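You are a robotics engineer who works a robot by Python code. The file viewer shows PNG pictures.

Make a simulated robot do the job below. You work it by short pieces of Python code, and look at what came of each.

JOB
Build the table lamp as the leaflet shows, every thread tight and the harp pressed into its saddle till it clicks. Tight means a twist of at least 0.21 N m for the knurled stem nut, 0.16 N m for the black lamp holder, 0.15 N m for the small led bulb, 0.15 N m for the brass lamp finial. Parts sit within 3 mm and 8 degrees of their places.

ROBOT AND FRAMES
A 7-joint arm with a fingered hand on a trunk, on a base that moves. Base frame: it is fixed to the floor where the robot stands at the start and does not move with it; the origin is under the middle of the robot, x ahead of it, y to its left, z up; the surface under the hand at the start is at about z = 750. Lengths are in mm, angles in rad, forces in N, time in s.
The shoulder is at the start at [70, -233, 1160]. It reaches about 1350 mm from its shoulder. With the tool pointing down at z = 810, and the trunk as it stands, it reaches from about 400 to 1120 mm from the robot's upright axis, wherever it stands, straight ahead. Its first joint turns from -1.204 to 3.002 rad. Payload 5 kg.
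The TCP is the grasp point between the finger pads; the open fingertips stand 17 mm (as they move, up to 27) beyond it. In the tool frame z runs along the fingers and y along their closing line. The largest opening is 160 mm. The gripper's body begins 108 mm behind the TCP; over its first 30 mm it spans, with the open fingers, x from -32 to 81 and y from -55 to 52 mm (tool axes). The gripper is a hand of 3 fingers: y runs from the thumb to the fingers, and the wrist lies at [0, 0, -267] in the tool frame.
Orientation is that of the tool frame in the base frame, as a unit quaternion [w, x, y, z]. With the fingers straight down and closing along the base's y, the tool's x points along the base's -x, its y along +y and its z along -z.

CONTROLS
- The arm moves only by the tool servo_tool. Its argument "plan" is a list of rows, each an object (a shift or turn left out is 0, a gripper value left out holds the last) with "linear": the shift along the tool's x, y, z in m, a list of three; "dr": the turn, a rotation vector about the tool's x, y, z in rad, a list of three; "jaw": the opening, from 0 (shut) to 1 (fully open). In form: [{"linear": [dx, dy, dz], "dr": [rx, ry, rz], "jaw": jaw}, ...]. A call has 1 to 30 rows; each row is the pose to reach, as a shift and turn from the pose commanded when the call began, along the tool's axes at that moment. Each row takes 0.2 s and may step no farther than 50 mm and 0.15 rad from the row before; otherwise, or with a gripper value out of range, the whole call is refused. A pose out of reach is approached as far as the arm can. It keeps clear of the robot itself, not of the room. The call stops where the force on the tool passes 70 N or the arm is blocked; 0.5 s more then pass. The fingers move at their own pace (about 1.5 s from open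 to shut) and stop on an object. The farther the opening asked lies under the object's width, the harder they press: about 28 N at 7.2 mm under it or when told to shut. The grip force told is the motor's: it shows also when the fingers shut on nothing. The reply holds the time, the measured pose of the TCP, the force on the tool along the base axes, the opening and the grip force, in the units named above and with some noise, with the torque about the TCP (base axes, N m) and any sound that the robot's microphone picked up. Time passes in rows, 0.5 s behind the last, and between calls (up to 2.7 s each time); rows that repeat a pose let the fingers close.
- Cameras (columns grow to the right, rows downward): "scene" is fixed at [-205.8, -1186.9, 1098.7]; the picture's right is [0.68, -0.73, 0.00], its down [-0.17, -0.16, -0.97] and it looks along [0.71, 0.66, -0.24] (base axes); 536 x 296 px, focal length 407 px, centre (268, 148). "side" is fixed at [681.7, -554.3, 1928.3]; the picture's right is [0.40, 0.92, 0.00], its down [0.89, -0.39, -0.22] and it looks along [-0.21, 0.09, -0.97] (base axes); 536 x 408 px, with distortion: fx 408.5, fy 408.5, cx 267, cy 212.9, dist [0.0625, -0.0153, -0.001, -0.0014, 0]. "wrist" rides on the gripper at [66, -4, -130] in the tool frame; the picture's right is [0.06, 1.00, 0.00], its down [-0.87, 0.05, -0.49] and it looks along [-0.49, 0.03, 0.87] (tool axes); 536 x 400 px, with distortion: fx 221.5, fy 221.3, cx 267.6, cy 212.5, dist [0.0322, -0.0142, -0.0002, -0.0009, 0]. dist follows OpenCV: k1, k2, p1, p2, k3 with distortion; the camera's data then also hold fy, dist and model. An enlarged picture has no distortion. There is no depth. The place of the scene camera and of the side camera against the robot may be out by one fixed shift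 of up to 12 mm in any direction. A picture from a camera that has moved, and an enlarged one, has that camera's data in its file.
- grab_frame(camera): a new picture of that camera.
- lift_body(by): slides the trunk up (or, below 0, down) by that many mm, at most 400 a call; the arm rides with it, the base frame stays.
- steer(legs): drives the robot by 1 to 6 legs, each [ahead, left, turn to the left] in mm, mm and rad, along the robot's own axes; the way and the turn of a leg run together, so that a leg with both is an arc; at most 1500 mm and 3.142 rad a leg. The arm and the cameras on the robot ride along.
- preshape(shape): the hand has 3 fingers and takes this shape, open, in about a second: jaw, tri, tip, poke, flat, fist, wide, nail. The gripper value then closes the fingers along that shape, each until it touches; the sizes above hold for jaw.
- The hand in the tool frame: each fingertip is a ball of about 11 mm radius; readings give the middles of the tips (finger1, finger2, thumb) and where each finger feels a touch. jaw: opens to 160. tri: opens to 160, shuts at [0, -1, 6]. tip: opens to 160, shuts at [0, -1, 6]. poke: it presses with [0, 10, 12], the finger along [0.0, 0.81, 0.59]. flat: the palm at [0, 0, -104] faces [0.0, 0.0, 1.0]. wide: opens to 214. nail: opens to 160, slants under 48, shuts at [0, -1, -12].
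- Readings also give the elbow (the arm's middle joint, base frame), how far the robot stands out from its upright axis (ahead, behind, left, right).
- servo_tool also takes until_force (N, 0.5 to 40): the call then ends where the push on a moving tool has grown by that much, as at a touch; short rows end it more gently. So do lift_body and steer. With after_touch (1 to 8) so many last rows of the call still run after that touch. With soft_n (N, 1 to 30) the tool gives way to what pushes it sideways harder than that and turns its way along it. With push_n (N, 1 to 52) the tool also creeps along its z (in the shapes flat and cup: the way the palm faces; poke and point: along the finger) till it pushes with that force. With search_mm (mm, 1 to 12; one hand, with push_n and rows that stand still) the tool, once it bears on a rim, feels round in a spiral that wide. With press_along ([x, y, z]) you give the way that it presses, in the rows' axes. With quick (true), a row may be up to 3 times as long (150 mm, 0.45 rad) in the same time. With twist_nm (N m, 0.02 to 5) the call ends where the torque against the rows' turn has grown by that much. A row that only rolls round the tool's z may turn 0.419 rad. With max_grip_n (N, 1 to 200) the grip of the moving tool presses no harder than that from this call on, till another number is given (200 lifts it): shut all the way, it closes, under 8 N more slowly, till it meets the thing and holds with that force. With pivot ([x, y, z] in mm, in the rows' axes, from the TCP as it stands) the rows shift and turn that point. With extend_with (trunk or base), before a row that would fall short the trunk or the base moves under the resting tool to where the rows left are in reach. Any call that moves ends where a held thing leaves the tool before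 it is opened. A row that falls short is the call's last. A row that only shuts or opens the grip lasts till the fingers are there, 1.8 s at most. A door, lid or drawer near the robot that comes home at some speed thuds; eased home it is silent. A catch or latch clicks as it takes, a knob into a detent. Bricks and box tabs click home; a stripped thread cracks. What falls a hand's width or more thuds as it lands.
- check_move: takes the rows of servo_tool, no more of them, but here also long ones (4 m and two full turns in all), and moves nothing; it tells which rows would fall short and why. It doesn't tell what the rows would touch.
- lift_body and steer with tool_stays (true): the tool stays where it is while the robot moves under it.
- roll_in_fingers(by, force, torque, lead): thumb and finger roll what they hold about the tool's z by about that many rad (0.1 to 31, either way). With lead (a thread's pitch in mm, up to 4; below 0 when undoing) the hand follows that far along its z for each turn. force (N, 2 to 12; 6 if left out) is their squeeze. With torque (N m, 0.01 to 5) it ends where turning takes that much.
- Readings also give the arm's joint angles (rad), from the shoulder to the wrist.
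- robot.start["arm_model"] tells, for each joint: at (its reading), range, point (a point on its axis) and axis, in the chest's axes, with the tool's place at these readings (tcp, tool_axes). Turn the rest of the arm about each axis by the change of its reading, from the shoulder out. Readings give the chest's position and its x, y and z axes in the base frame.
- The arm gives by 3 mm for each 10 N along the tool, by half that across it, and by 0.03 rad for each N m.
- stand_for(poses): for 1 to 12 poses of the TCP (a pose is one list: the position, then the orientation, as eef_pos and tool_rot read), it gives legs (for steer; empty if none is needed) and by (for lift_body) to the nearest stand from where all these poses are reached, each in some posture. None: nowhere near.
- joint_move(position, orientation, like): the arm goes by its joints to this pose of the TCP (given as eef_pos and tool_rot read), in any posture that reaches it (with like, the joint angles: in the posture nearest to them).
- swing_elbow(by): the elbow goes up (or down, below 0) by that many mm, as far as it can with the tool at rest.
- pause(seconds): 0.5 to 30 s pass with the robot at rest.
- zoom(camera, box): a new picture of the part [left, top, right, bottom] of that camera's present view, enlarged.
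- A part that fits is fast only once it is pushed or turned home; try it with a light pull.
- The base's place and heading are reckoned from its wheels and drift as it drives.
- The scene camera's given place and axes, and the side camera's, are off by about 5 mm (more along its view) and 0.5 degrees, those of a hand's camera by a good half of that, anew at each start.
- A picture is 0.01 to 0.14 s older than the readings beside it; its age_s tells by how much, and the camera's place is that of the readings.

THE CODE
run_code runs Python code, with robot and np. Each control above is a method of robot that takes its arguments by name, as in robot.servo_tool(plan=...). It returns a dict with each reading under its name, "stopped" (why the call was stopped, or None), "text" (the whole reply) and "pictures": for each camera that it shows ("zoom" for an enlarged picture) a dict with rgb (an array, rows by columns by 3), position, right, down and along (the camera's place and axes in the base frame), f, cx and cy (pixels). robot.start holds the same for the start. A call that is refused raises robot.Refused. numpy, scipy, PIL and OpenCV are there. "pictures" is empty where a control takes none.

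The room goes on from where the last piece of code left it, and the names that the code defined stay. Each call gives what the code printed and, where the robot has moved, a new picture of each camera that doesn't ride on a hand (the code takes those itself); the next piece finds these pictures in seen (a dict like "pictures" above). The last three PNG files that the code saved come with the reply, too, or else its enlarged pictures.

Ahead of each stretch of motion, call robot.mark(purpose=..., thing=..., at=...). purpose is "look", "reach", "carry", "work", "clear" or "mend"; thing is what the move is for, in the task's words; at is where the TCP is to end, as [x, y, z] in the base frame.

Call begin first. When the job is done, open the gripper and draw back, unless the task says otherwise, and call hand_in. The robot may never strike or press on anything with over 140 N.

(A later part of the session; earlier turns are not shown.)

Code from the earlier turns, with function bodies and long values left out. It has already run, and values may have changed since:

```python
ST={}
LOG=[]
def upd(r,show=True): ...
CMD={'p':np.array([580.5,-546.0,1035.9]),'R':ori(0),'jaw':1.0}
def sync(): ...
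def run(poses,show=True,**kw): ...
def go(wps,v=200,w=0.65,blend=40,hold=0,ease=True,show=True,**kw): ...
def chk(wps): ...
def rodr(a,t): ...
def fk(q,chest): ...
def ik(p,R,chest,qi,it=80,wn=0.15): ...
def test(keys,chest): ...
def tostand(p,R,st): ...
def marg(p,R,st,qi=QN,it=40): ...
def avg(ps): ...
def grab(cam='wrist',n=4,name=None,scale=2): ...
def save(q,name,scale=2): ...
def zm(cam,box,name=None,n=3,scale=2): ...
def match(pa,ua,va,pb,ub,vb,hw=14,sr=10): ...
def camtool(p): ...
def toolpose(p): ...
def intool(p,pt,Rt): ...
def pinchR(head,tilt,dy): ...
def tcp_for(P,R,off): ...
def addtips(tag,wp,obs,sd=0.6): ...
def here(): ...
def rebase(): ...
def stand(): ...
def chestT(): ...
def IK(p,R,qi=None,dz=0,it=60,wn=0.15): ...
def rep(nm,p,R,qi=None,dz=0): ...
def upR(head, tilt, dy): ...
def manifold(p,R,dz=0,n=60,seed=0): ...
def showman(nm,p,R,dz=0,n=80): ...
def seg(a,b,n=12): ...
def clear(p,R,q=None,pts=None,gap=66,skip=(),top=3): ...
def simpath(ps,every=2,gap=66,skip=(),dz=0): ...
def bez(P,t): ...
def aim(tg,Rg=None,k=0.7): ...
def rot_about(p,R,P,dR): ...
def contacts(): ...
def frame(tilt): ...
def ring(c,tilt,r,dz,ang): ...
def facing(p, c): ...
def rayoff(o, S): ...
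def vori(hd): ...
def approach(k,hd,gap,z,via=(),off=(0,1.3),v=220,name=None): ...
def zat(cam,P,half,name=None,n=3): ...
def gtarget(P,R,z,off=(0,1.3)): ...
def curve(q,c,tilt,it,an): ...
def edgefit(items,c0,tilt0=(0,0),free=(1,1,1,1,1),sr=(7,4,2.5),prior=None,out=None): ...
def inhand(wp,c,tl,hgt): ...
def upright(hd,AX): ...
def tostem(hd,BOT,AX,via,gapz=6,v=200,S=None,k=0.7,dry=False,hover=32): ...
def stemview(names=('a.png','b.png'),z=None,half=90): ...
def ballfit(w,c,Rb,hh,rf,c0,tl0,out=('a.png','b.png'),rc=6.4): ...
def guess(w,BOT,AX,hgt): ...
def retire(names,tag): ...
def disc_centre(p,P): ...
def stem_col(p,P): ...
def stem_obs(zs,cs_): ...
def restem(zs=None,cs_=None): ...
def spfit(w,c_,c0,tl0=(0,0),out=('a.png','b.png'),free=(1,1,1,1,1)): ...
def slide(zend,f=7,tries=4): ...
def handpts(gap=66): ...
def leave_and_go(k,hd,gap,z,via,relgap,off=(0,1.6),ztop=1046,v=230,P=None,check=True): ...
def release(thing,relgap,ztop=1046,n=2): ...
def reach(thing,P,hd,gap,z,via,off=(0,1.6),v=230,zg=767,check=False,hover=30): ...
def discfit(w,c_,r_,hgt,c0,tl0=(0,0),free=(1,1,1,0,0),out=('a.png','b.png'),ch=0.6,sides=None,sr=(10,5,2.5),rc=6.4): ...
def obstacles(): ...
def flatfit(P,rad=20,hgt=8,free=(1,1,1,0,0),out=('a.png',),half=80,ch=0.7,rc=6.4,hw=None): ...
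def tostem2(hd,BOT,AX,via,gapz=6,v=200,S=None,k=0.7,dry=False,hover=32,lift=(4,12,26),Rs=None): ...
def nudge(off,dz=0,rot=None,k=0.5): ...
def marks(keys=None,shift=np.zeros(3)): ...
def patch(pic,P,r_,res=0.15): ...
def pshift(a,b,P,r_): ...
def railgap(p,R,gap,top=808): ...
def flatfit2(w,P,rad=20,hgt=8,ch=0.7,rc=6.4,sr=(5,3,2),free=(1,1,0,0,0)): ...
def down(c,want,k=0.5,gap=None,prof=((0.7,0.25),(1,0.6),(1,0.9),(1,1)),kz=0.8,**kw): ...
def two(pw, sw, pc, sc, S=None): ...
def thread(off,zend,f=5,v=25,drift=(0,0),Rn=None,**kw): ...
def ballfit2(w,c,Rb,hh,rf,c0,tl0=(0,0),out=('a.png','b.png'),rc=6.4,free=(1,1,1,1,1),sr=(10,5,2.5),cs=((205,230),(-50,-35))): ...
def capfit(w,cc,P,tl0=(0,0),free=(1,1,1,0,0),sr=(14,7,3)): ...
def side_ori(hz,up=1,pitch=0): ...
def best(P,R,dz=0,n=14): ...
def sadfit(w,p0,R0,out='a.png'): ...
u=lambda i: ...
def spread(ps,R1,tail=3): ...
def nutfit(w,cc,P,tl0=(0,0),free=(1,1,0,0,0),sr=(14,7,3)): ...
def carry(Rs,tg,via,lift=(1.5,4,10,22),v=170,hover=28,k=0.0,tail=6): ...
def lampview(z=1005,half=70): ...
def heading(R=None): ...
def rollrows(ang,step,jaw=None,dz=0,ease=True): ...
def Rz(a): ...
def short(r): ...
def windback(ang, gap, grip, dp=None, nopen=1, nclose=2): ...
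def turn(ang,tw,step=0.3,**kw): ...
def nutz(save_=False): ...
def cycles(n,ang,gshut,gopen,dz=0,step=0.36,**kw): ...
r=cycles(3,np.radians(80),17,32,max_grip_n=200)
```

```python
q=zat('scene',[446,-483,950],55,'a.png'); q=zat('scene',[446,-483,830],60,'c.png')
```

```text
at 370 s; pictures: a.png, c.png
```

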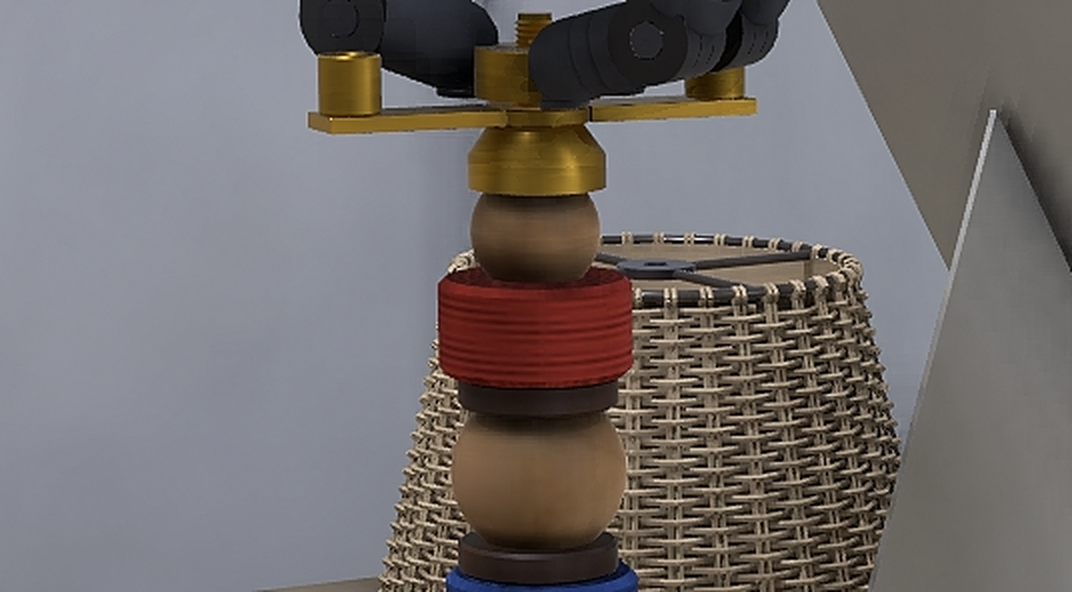

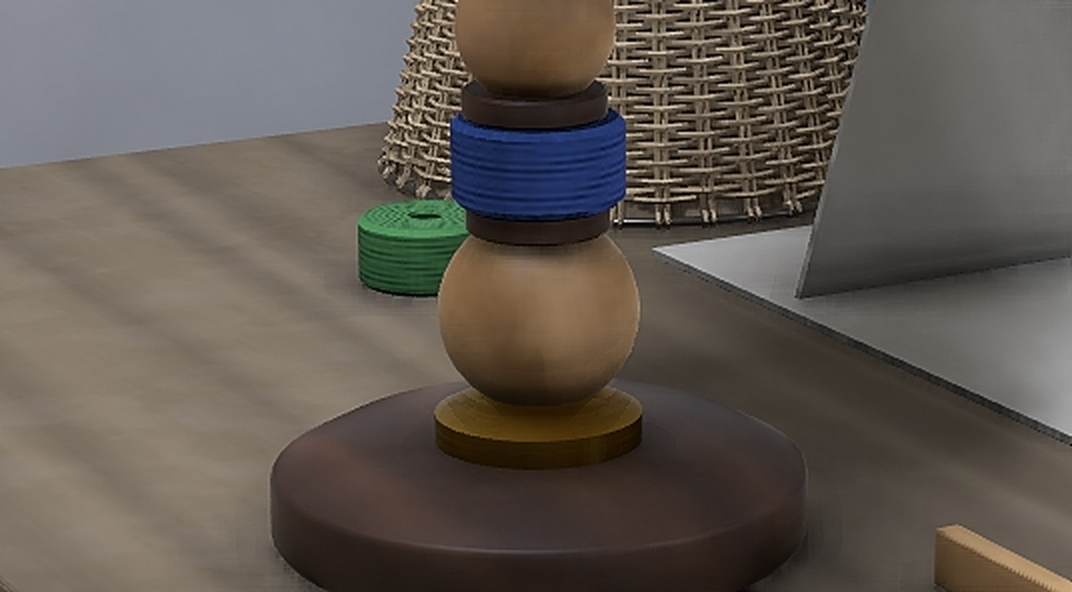

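```python
r=cycles(3,np.radians(80),17,31,dz=0.15); print('depth',nutz(True))
r=cycles(2,np.radians(80),17,31,dz=0.15); print('depth',nutz(True),r.get('touch'))
```

```text
cyc t381.6 p[446.7, -484.2, 997.9] F[-1.5, 4.0, 0.2] Tz-0.02 gap20.2 g18.7 q7 -2.63  []
depth 8.96
 cyc t389.7 p[446.6, -484.5, 997.5] F[-1.5, 4.4, 0.5] Tz0.03 gap19.5 g14.4 q7 -2.63  []
depth 9.33 [[8.8, 12.2, -5.3], [-8.5, 11.2, -4.2], [1.0, -14.0, -13.6]]
at 390 s; pictures: scene, side, b.png
```

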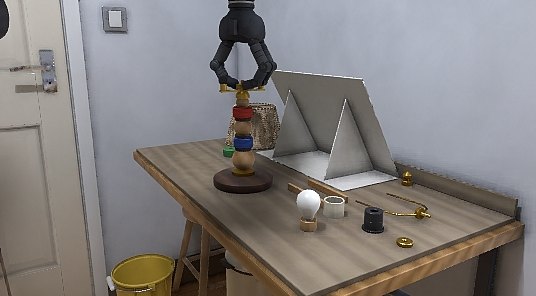

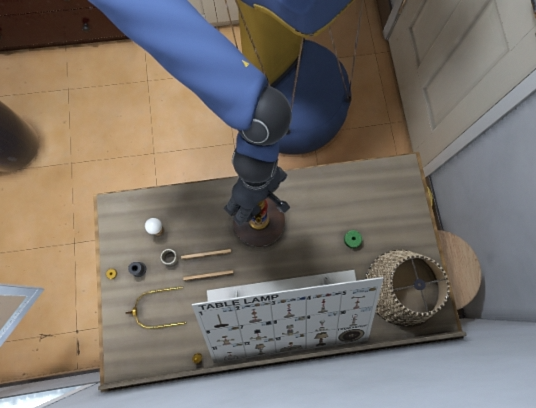

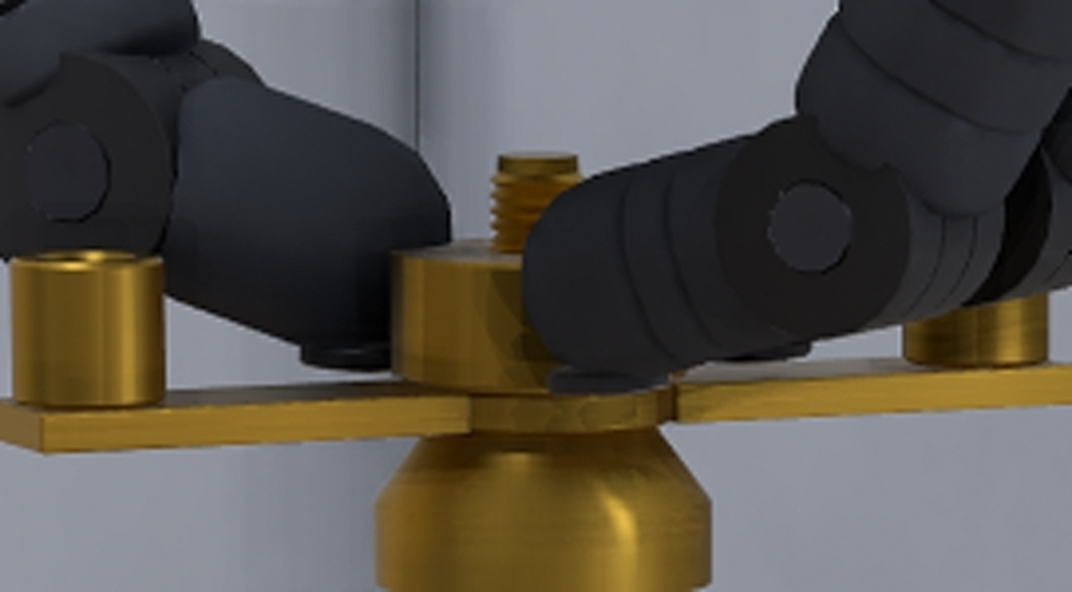

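```python
def windback2(ang,gopen,gshut,dp=None,**kw):
    lin=[0.,0.,0.] if dp is None else [float(a) for a in CMD['R'].T@np.array(dp)/1000]
    kb=int(np.ceil(ang/0.415))
    rows=[{'linear':lin,'jaw':gopen/160}]+[{'dr':[0,0,float(-ang*i/kb)],'linear':lin,'jaw':gopen/160} for i in range(1,kb+1)]
    rows+=[dict(rows[-1],jaw=gshut/160)]
    r=upd(robot.servo_tool(plan=rows,**kw),False); print(' back',short(r))
    if r['stopped']: sync()
    else: CMD['R']=CMD['R']@Rz(-ang); CMD['p']=CMD['p']+(0 if dp is None else np.array(dp))
    CMD['jaw']=gshut/160; return r
for i in range(4):
    r=turn(np.radians(80),0.13,step=0.2)
    if r['stopped']: break
    r=windback2(np.radians(80),31,17,dp=[-0.4,0.5,0] if i==0 else None); print('depth',nutz(True))
print(heading()); w,cc=lampview()
```

```text
turn t391.6 p[446.0, -484.3, 996.7] F[4.2, -0.6, -1.3] Tz0.03 gap19.2 g8.7 q7 -1.251  [] dq 1.38
 back t395.1 p[446.1, -483.0, 998.0] F[-1.7, 1.4, 0.5] Tz0.02 gap20.1 g19.9 q7 -2.628  []
depth 9.63
 turn t397.0 p[446.6, -483.6, 998.5] F[2.5, 0.3, 2.4] Tz0.02 gap19.9 g11.5 q7 -1.246  [] dq 1.38
 back t400.3 p[446.1, -482.5, 997.3] F[-0.4, 2.5, -0.1] Tz-0.02 gap21.0 g18.9 q7 -2.627  []
depth 9.91
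 turn t402.1 p[447.2, -484.8, 996.6] F[2.6, -0.8, 0.2] Tz0.03 gap19.4 g9.9 q7 -1.248  [] dq 1.38
 back t405.6 p[446.0, -485.0, 997.4] F[-1.2, 2.4, 0.2] Tz-0.05 gap19.7 g17.6 q7 -2.628  []
depth 10.11
 turn t407.4 p[448.0, -484.0, 997.7] F[3.8, -1.0, 0.0] Tz0.04 gap18.6 g7.1 q7 -1.25  [] dq 1.38
 back t410.9 p[444.7, -483.8, 998.0] F[0.3, 0.7, 1.0] Tz0.0 gap18.6 g13.4 q7 -2.628  []
depth 10.33
-159.99970418366343
at 411 s; pictures: scene, side, a.png, b.png
```

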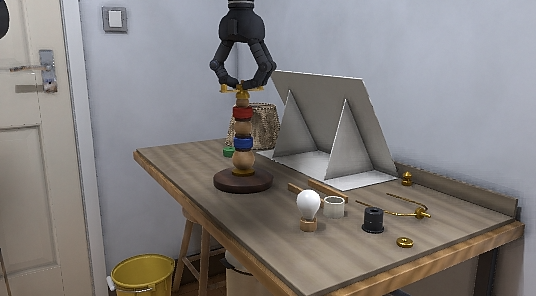

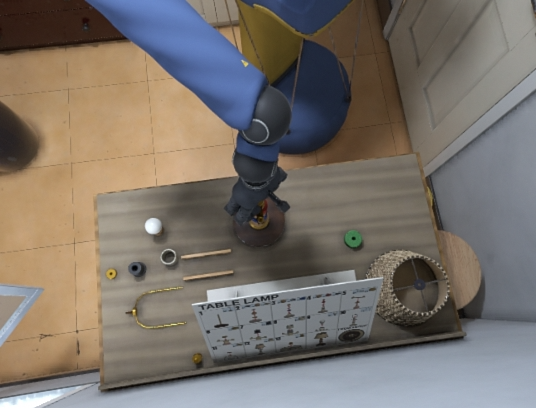

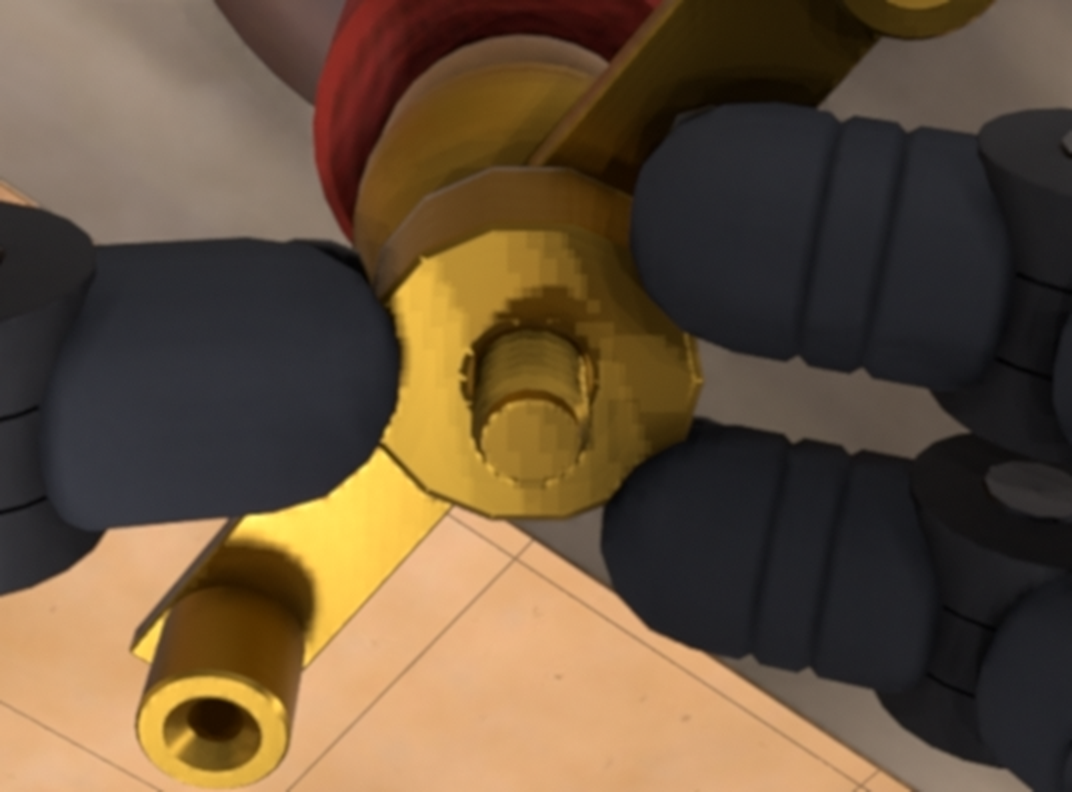

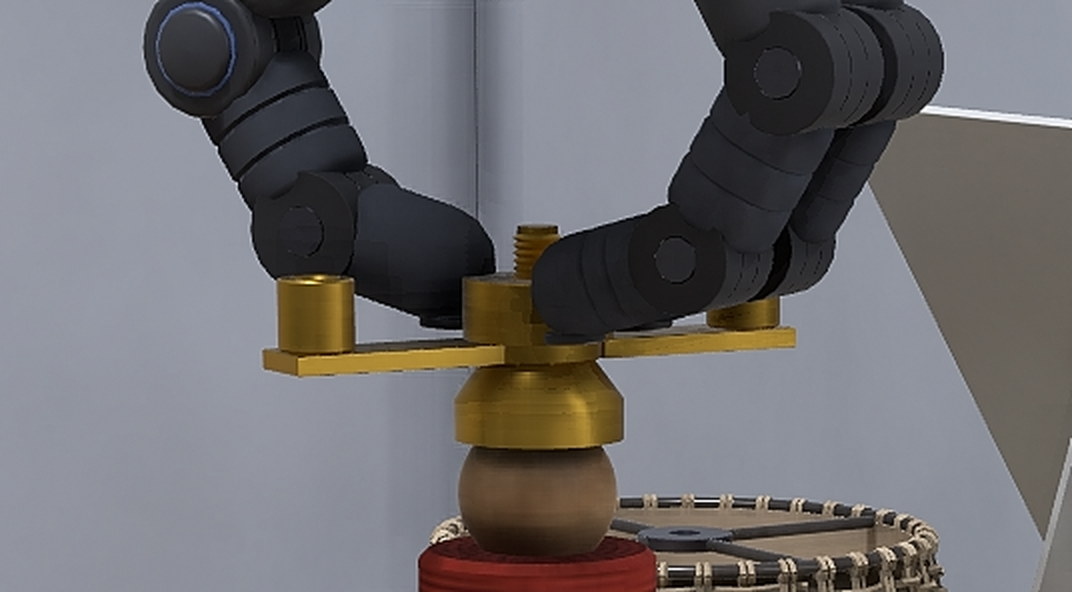

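```python
def turn2(ang,tw,step=0.1,jaw=None,**kw):
    q0=ST['joint angles'][6]; r=upd(robot.servo_tool(plan=rollrows(ang,step,jaw=jaw),twist_nm=tw,**kw),False); print(' turn',short(r),'dq',round(r['joint angles'][6]-q0,2),r['wrist_torque'],r.get('touch'))
    if jaw is not None: CMD['jaw']=jaw
    if r['stopped']:
        CMD['R']=CMD['R']@Rz(r['joint angles'][6]-q0)
    else: CMD['R']=CMD['R']@Rz(ang)
    return r
r=turn2(np.radians(76),0.28,step=0.1,jaw=12/160)
print(heading()); w,cc=lampview()
```

```text
turn t414.1 p[446.8, -484.6, 997.9] F[3.3, -3.5, 5.4] Tz0.06 gap17.0 g19.8 q7 -1.321  [] dq 1.31 [-0.1, 0.13, 0.06] [[9.0, 12.4, -2.6], [-8.8, 11.4, -2.8], [0.4, -13.0, -11.4]]
124.00007198755434
at 414 s; pictures: scene, side, a.png, b.png
```

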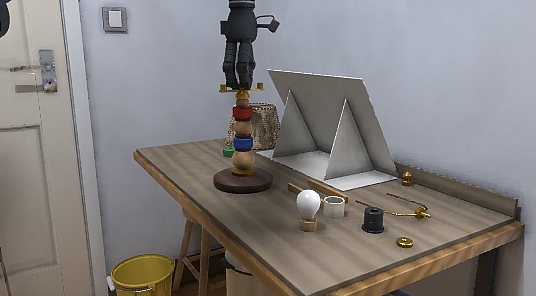

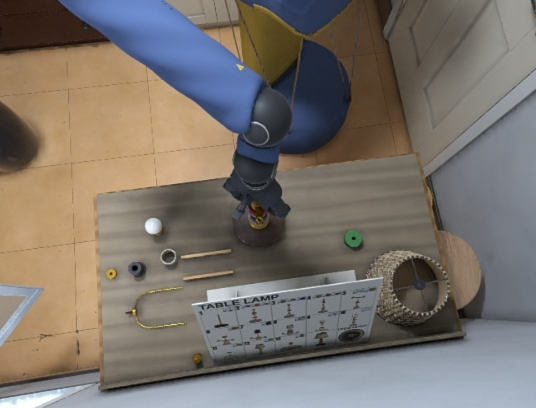

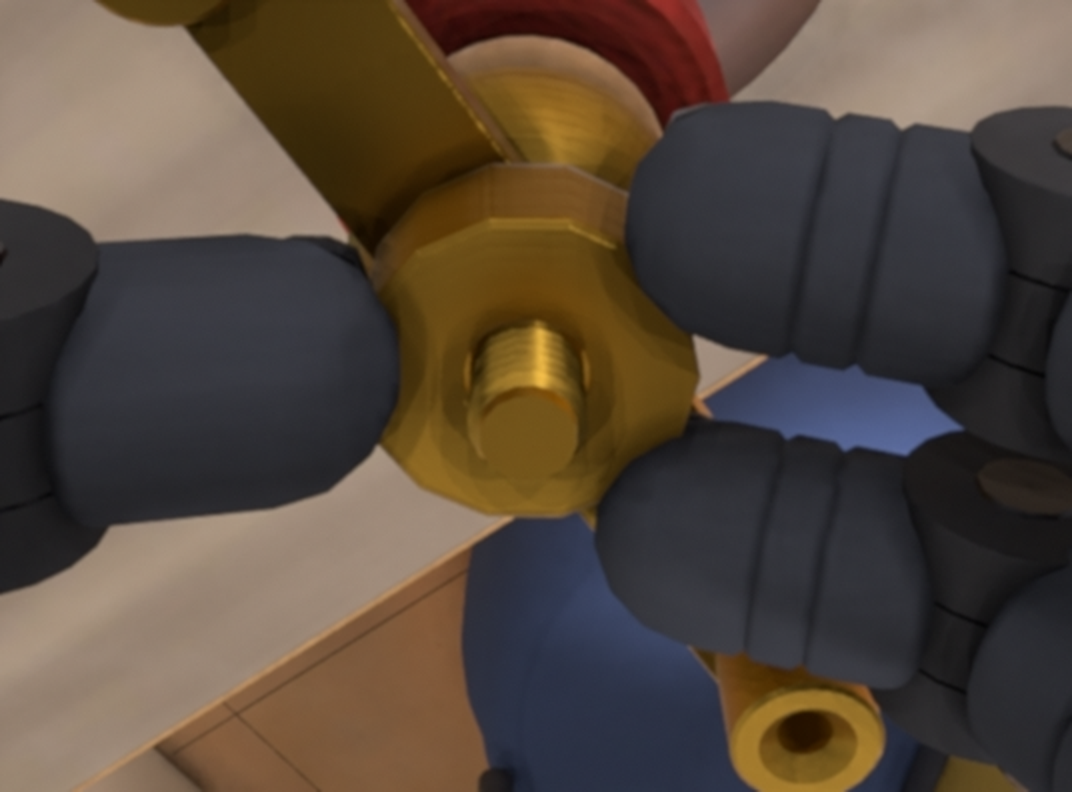

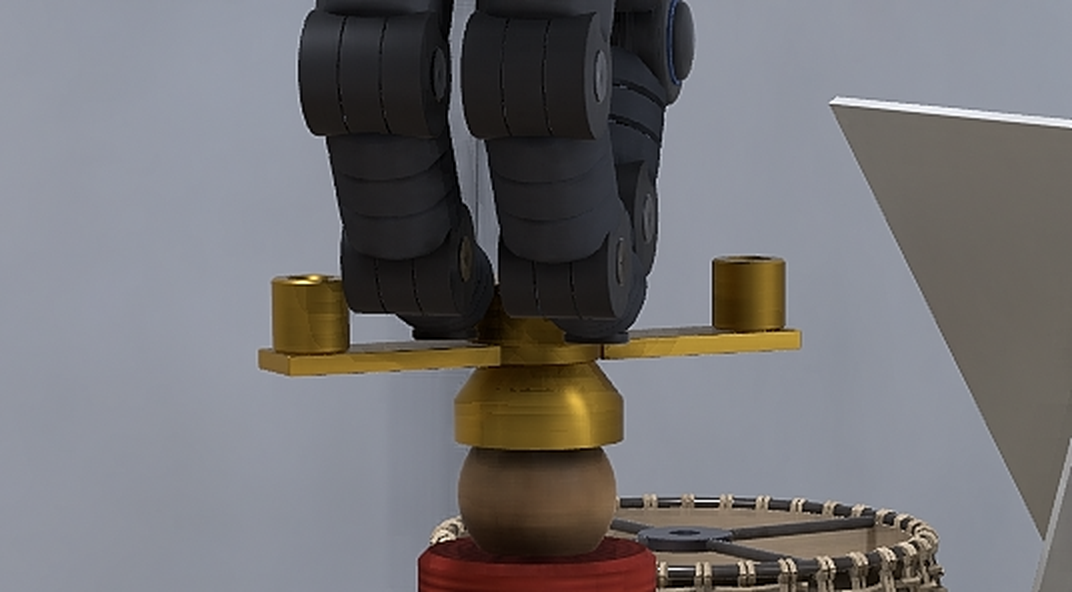

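```python
r=windback2(np.radians(74),31,13); print('depth',nutz(True))
r=turn2(np.radians(74),0.28,step=0.1)
print(heading()); w,cc=lampview()
```

```text
back t418.0 p[445.7, -484.0, 997.6] F[0.2, -0.5, -0.1] Tz0.01 gap19.6 g27.5 q7 -2.592  []
depth 10.54
 turn t421.0 p[446.1, -484.2, 997.6] F[2.7, 0.3, 1.4] Tz0.14 gap18.9 g23.1 q7 -1.319  [] dq 1.27 [-0.06, 0.06, 0.14] [[8.7, 12.9, -3.4], [-9.3, 12.4, -3.7], [0.1, -14.9, -12.6]]
124.00007198755434
at 421 s; pictures: scene, side, a.png, b.png
```

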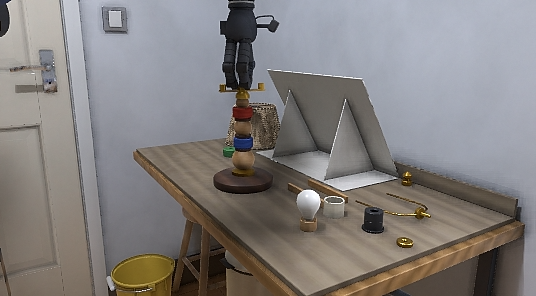

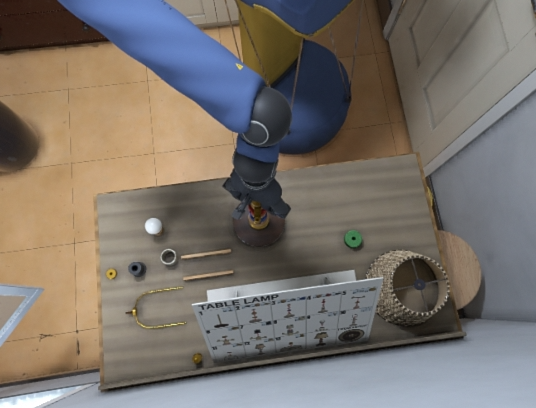

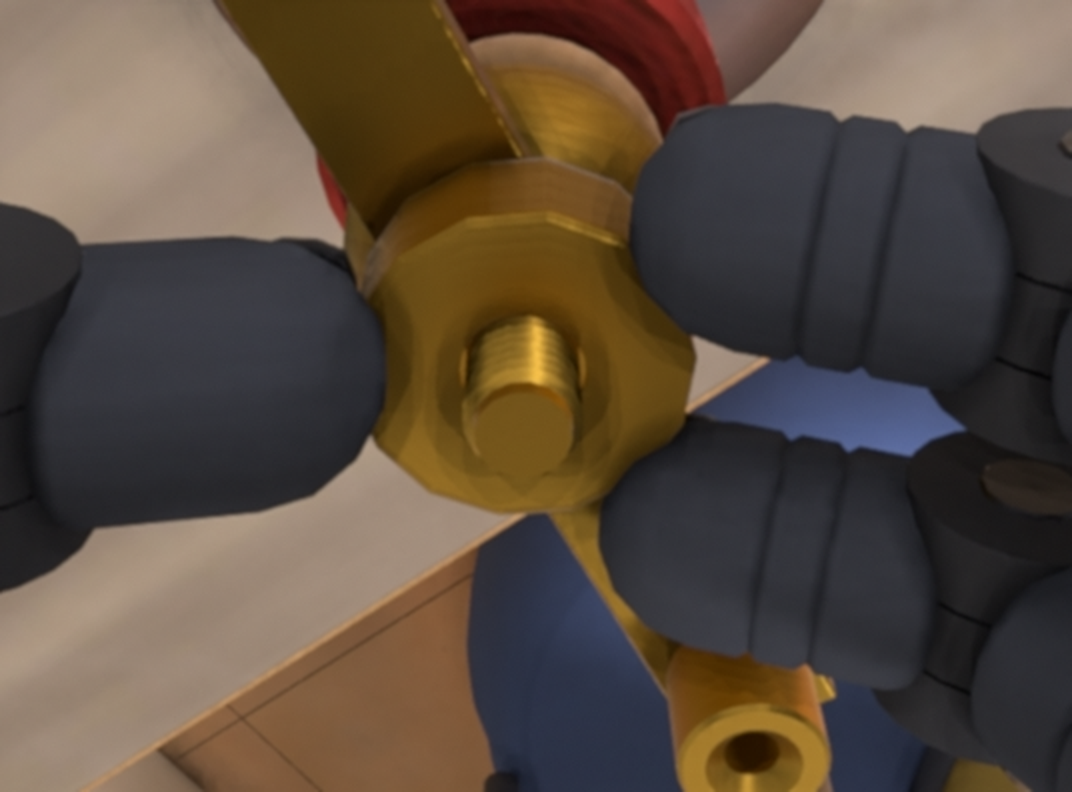

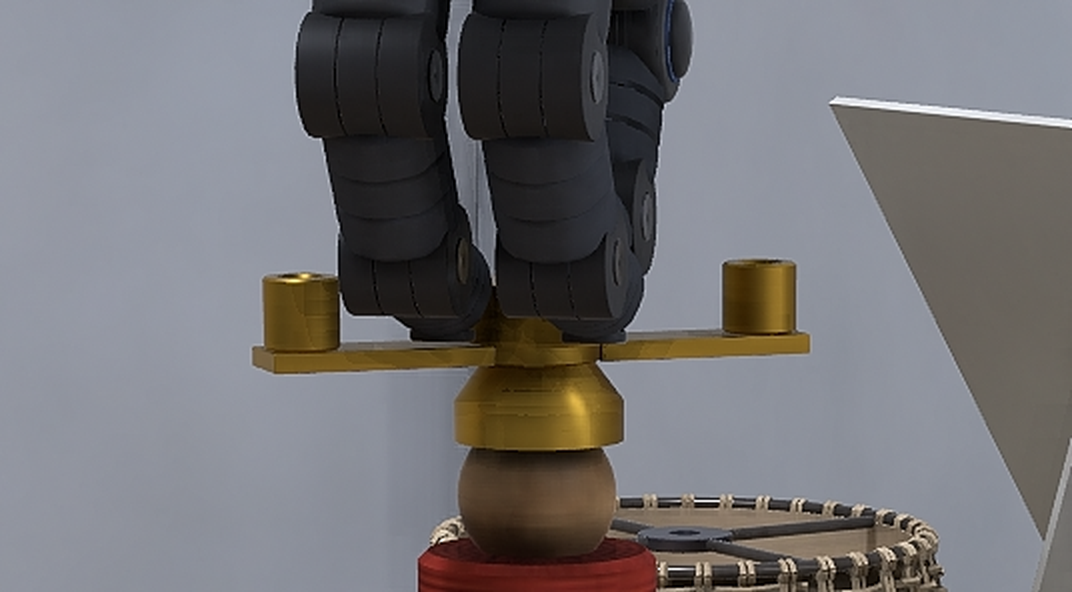

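```python
r=windback2(np.radians(64),31,12); print('depth',nutz(True))
wA=zm('wrist',[200,162,340,267],'c.png')
r=turn2(np.radians(70),0.30,step=0.08)
print(heading()); w,cc=lampview()
```

```text
back t424.4 p[445.8, -483.8, 997.5] F[-0.4, 0.1, 0.1] Tz0.04 gap18.9 g21.2 q7 -2.426  []
depth 10.39
 turn t429.0 p[446.8, -485.4, 996.9] F[2.3, -0.3, 2.0] Tz0.25 gap17.2 g20.5 q7 -1.23  [] dq 1.2 [-0.1, 0.13, 0.25] [[10.3, 10.8, -2.9], [-8.9, 11.4, -2.9], [1.5, -14.5, -11.3]]
118.00016051442603
at 429 s; pictures: scene, side, c.png, a.png, b.png
```

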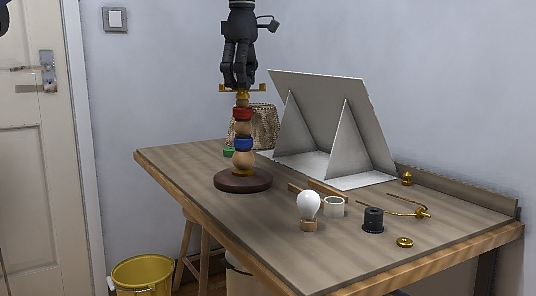

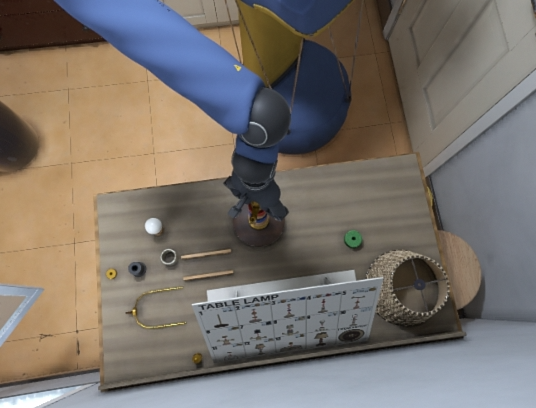

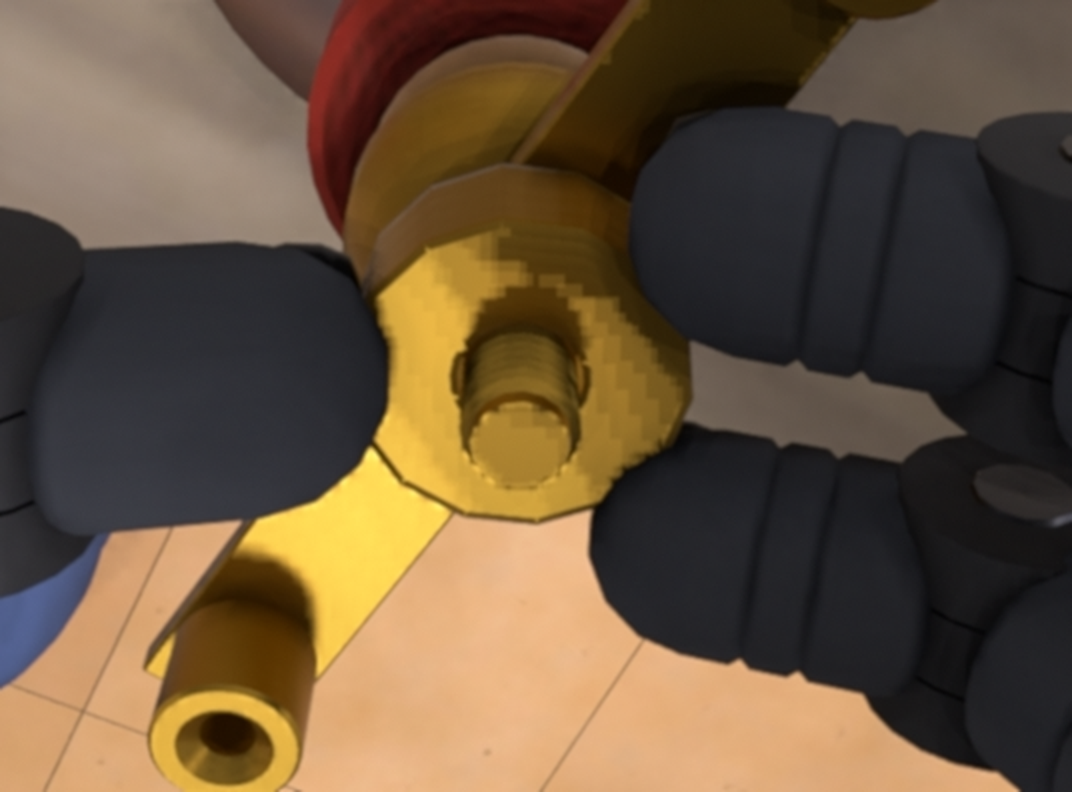

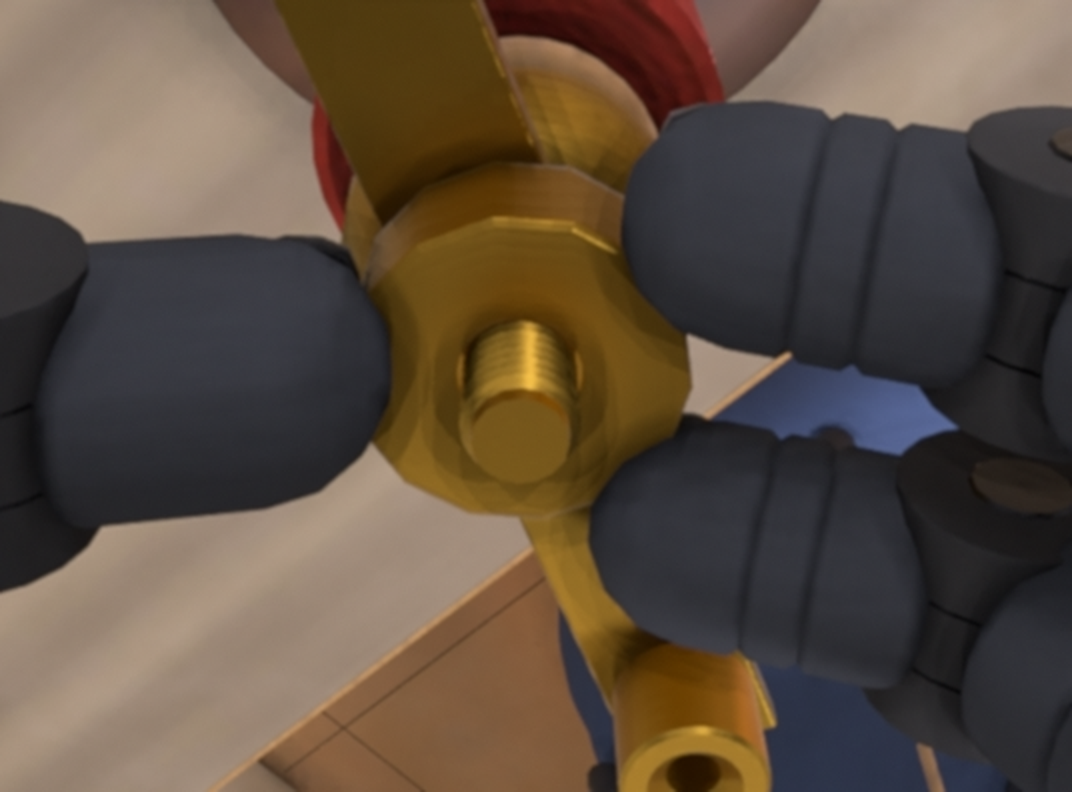

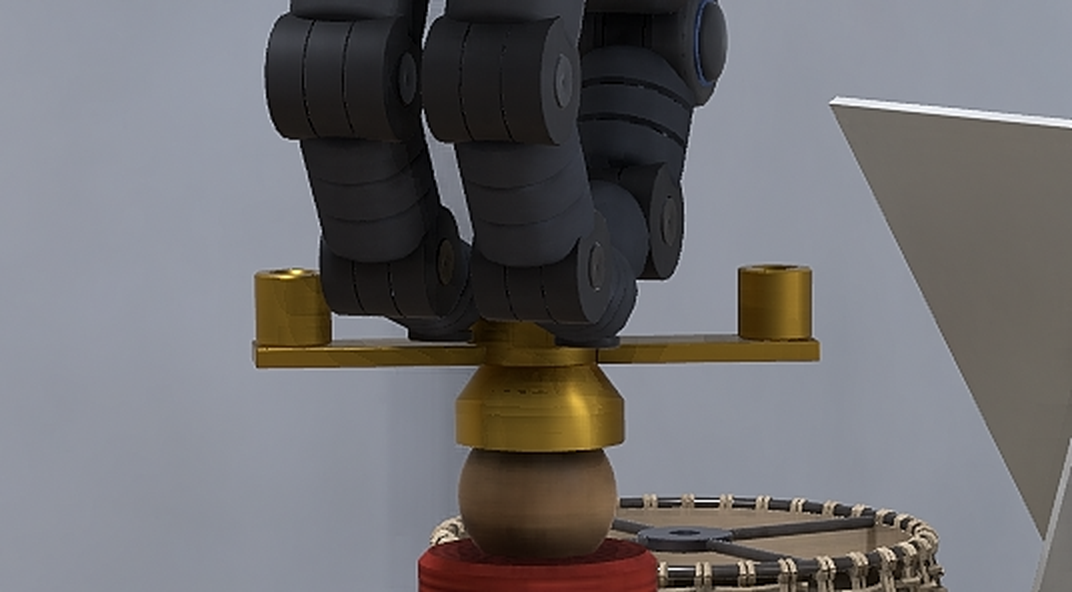

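```python
q=zat('scene',[446,-483,830],60,'c.png'); qs=zat('side',[446,-483,800],45,'b.png')
```

```text
at 429 s; pictures: c.png, b.png
```

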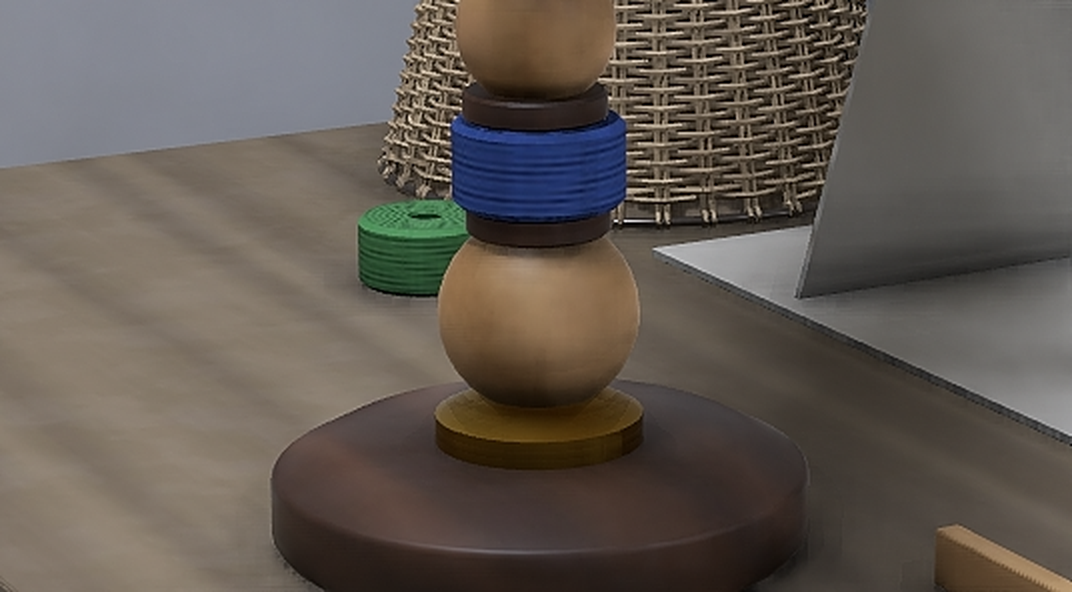

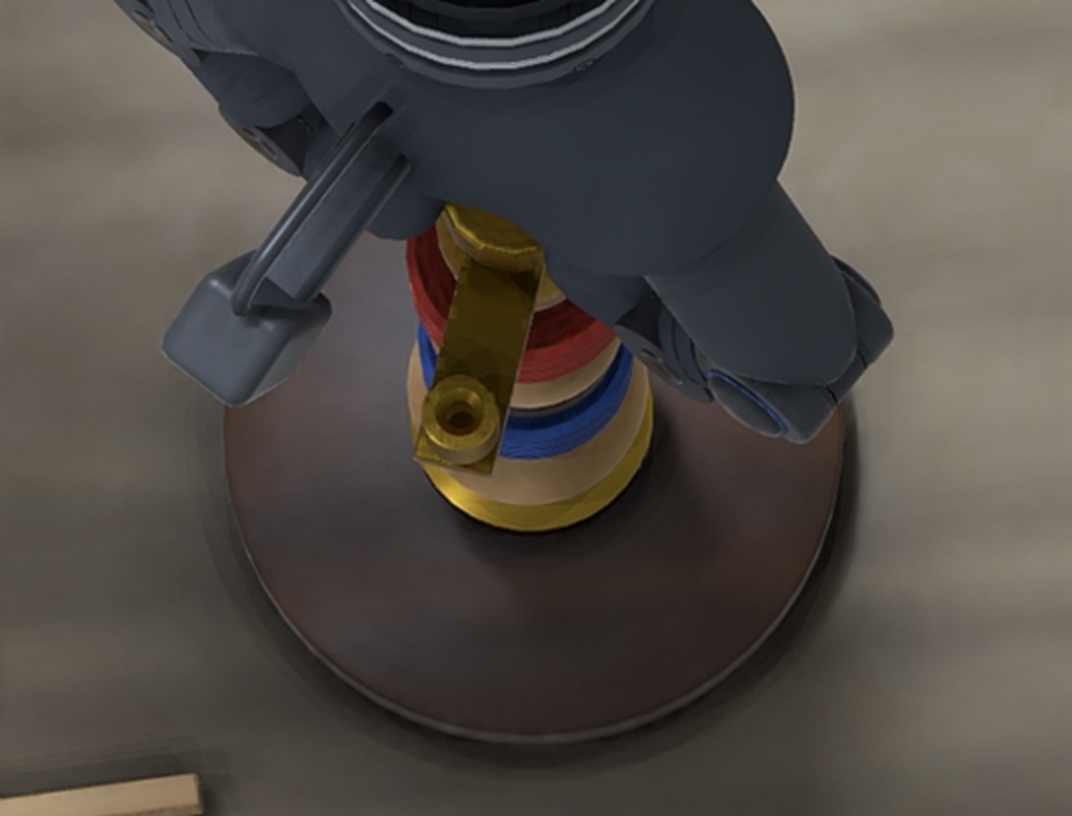

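```python
r=turn2(0.45,0.075,step=0.06,jaw=10/160)
print(heading()); w,cc=lampview()
```

```text
turn t430.8 p[445.5, -484.8, 996.9] F[2.6, -2.8, 2.2] Tz0.09 gap16.4 g26.0 q7 -0.775  [] dq 0.45 [0.0, 0.08, 0.09] [[8.8, 12.4, -3.0], [-9.2, 10.6, -2.3], [1.9, -13.9, -9.8]]
92.21745351030891
at 431 s; pictures: scene, side, a.png, b.png
```

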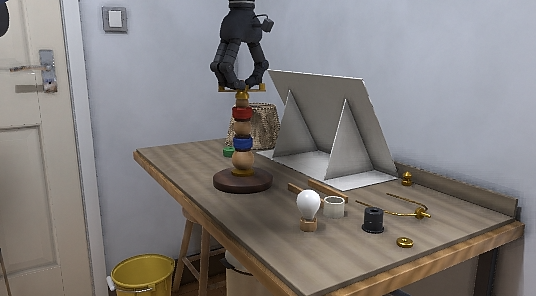

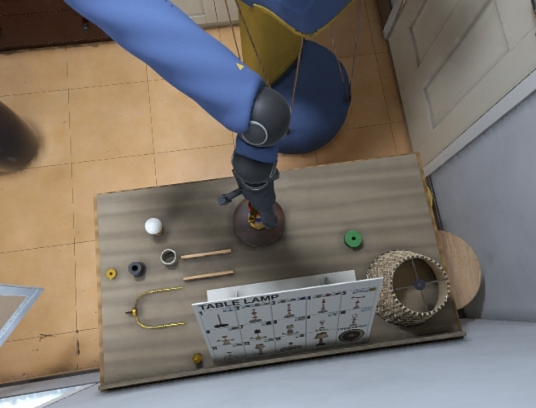

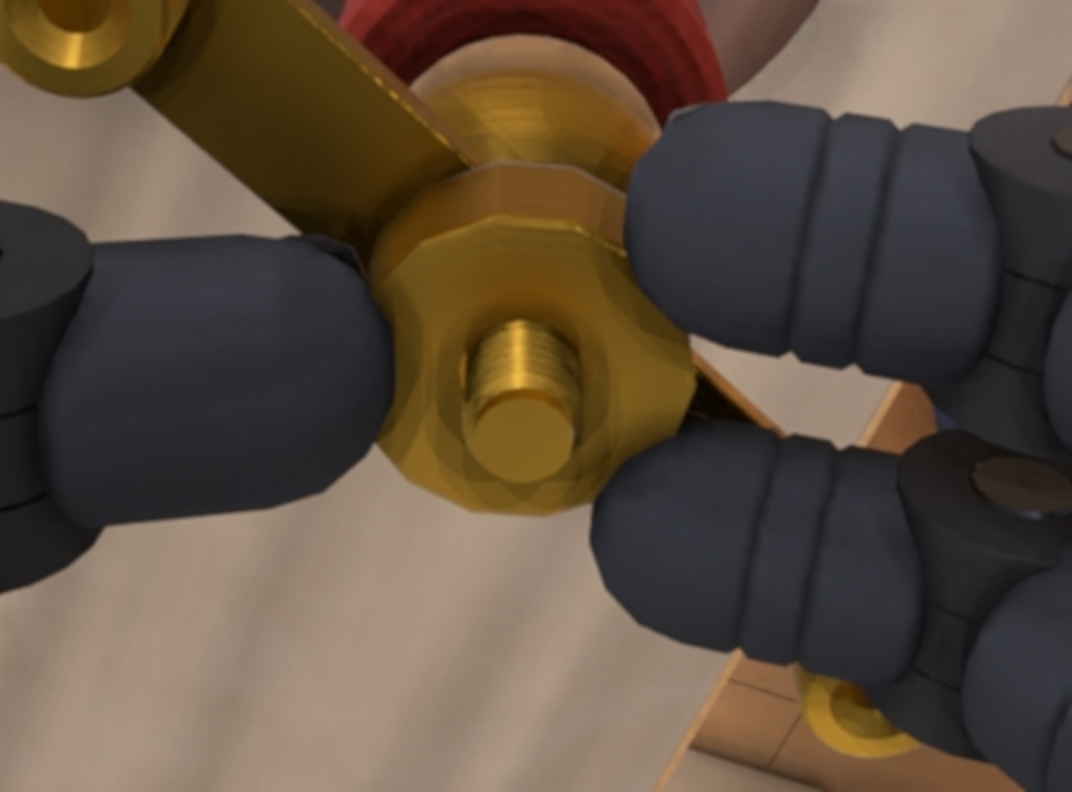

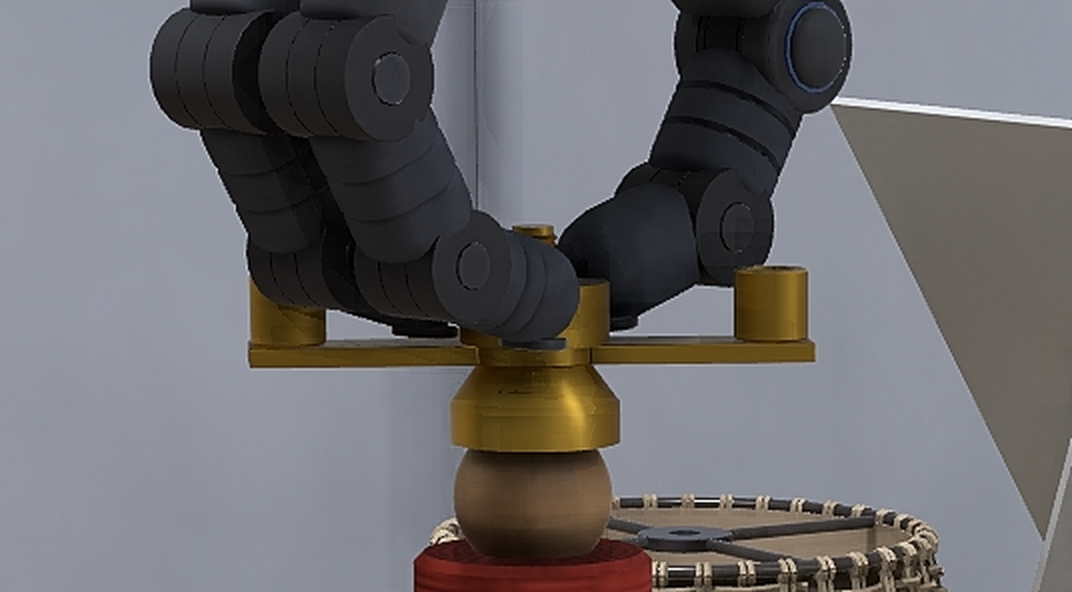

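```python
for l in LOG[-3:]: print(l['text']); print('--')
print([ (i,k) for i,l in enumerate(LOG) for k in l if 'sound' in k.lower() or 'mic' in k.lower() or 'heard' in k.lower()])
print(set(k for l in LOG for k in l))
q=zat('scene',[446,-483,830],60,'c.png')
```

```text
clock: 424.4
eef_pos: [445.8, -483.8, 997.5]
tool_rot: [-0.002, 0.998, 0.067, 0.001]
force: [-0.4, 0.1, 0.1]
wrist_torque: [-0.12, -0.01, 0.04]
finger_gap: 18.9
gripper_force: 21.2
shape: nail
fingertips: [[15.0, 19.2, -12.7], [-14.8, 18.0, -12.8], [0.0, -22.0, -14.3]]
touch: [[9.2, 12.1, -4.2], [-9.1, 11.0, -3.1], [1.1, -13.7, -12.7]]
joint angles: [0.342, 2.272, -0.503, 2.173, -1.114, 0.487, -2.426]
elbow: [65.1, -654.7, 1498.3]
joints allow a turn about the tool's z of: [5.411, -0.524]
trunk travel left (down, up): [-549.0, 391.0]
robot x, y, heading: [-199.1, -32.0, 0.434]
stands out: [491.0, 280.0, 280.0, 774.0]
chest position: [-195.6, -42.7, 1157.7]
chest axes: [[0.9091, 0.4166, -0.0014], [-0.4166, 0.9091, 0.0059], [0.0037, -0.0048, 1.0]]
--
clock: 429.0
eef_pos: [446.8, -485.4, 996.9]
tool_rot: [0.0, 0.858, -0.513, -0.001]
force: [2.3, -0.3, 2.0]
wrist_torque: [-0.1, 0.13, 0.25]
finger_gap: 17.2
gripper_force: 20.5
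shape: nail
fingertips: [[14.8, 18.0, -11.9], [-15.0, 17.8, -12.6], [0.4, -21.7, -13.1]]
touch: [[10.3, 10.8, -2.9], [-8.9, 11.4, -2.9], [1.5, -14.5, -11.3]]
joint angles: [0.394, 2.206, -0.478, 2.166, -1.216, 0.466, -1.23]
elbow: [69.1, -678.0, 1465.7]
joints allow a turn about the tool's z of: [4.189, -1.745]
trunk travel left (down, up): [-549.0, 391.0]
robot x, y, heading: [-199.1, -32.0, 0.434]
stands out: [491.0, 280.0, 280.0, 797.0]
chest position: [-195.7, -42.6, 1157.7]
chest axes: [[0.9091, 0.4165, -0.0013], [-0.4165, 0.9091, 0.0058], [0.0036, -0.0048, 1.0]]
--
clock: 430.8
eef_pos: [445.5, -484.8, 996.9]
tool_rot: [0.001, 0.723, -0.691, -0.001]
force: [2.6, -2.8, 2.2]
wrist_torque: [0.0, 0.08, 0.09]
finger_gap: 16.4
gripper_force: 26.0
shape: nail
fingertips: [[15.1, 18.2, -12.0], [-15.0, 17.8, -12.6], [0.4, -21.7, -13.1]]
touch: [[8.8, 12.4, -3.0], [-9.2, 10.6, -2.3], [1.9, -13.9, -9.8]]
joint angles: [0.365, 2.238, -0.487, 2.168, -1.171, 0.476, -0.775]
elbow: [68.4, -664.8, 1483.0]
joints allow a turn about the tool's z of: [3.665, -2.269]
trunk travel left (down, up): [-549.0, 391.0]
robot x, y, heading: [-199.1, -32.0, 0.434]
stands out: [488.0, 280.0, 280.0, 786.0]
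chest position: [-197.3, -42.0, 1159.2]
chest axes: [[0.9091, 0.4165, -0.001], [-0.4165, 0.9091, 0.0058], [0.0033, -0.0049, 1.0]]
--
[(48, 'heard')]
{'strokes', 'fingers rolled', 'wrist_torque', 'stopped in row 9', 'stopped in row 14', 'touch', 'gripper_force', 'chest axes', 'stopped', 'stopped in row 4', 'tool_rot', 'stopped in row 8', 'stopped in row 7', 'heard', 'shape', 'clock', 'fingertips', 'force', 'robot x, y, heading', 'stopped in row 10', 'eef_pos', 'text', 'stopped in row 5', 'stopped in row 18', 'trunk travel left (down, up)', "joints allow a turn about the tool's z of", 'finger_gap', 'joint angles', 'stands out', 'elbow', 'stopped in row 3', 'chest position', 'mean force', 'stopped in row 6'}
at 431 s; pictures: c.png
```

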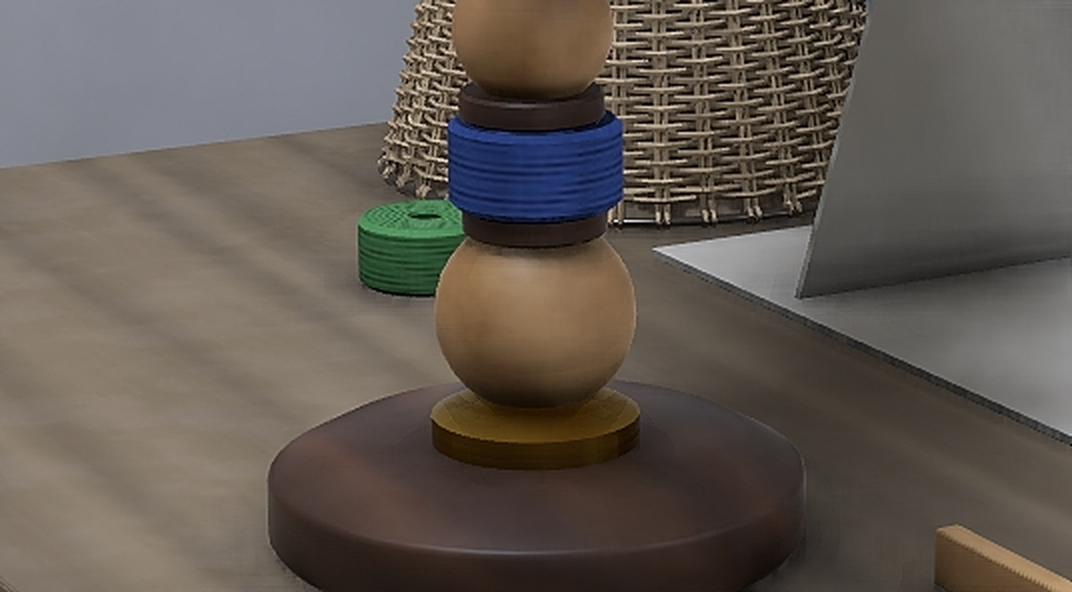

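```python
r=windback2(np.radians(68),31,11,dp=[-0.3,0.2,0])
wA=zm('wrist',[200,162,340,267],'c.png')
r=turn2(np.radians(62),0.27,step=0.06)
print(heading(),r.get('heard')); w,cc=lampview()
```

```text
back t434.8 p[446.2, -483.1, 998.2] F[1.3, 3.2, 1.9] Tz-0.04 gap20.2 g28.4 q7 -1.936  []
 turn t436.2 p[445.0, -484.8, 998.6] F[1.1, -1.4, 0.2] Tz0.07 gap18.9 g28.0 q7 -1.772 stopped in row 4: the torque grew by the amount asked; the commanded pose is now the measured one [] dq 0.16 [-0.06, 0.03, 0.07] [[9.0, 10.9, -4.7], [-8.9, 14.1, -3.3], [-2.6, -12.7, -7.0]]
150.8202283123067 None
at 436 s; pictures: scene, side, c.png, a.png, b.png
```

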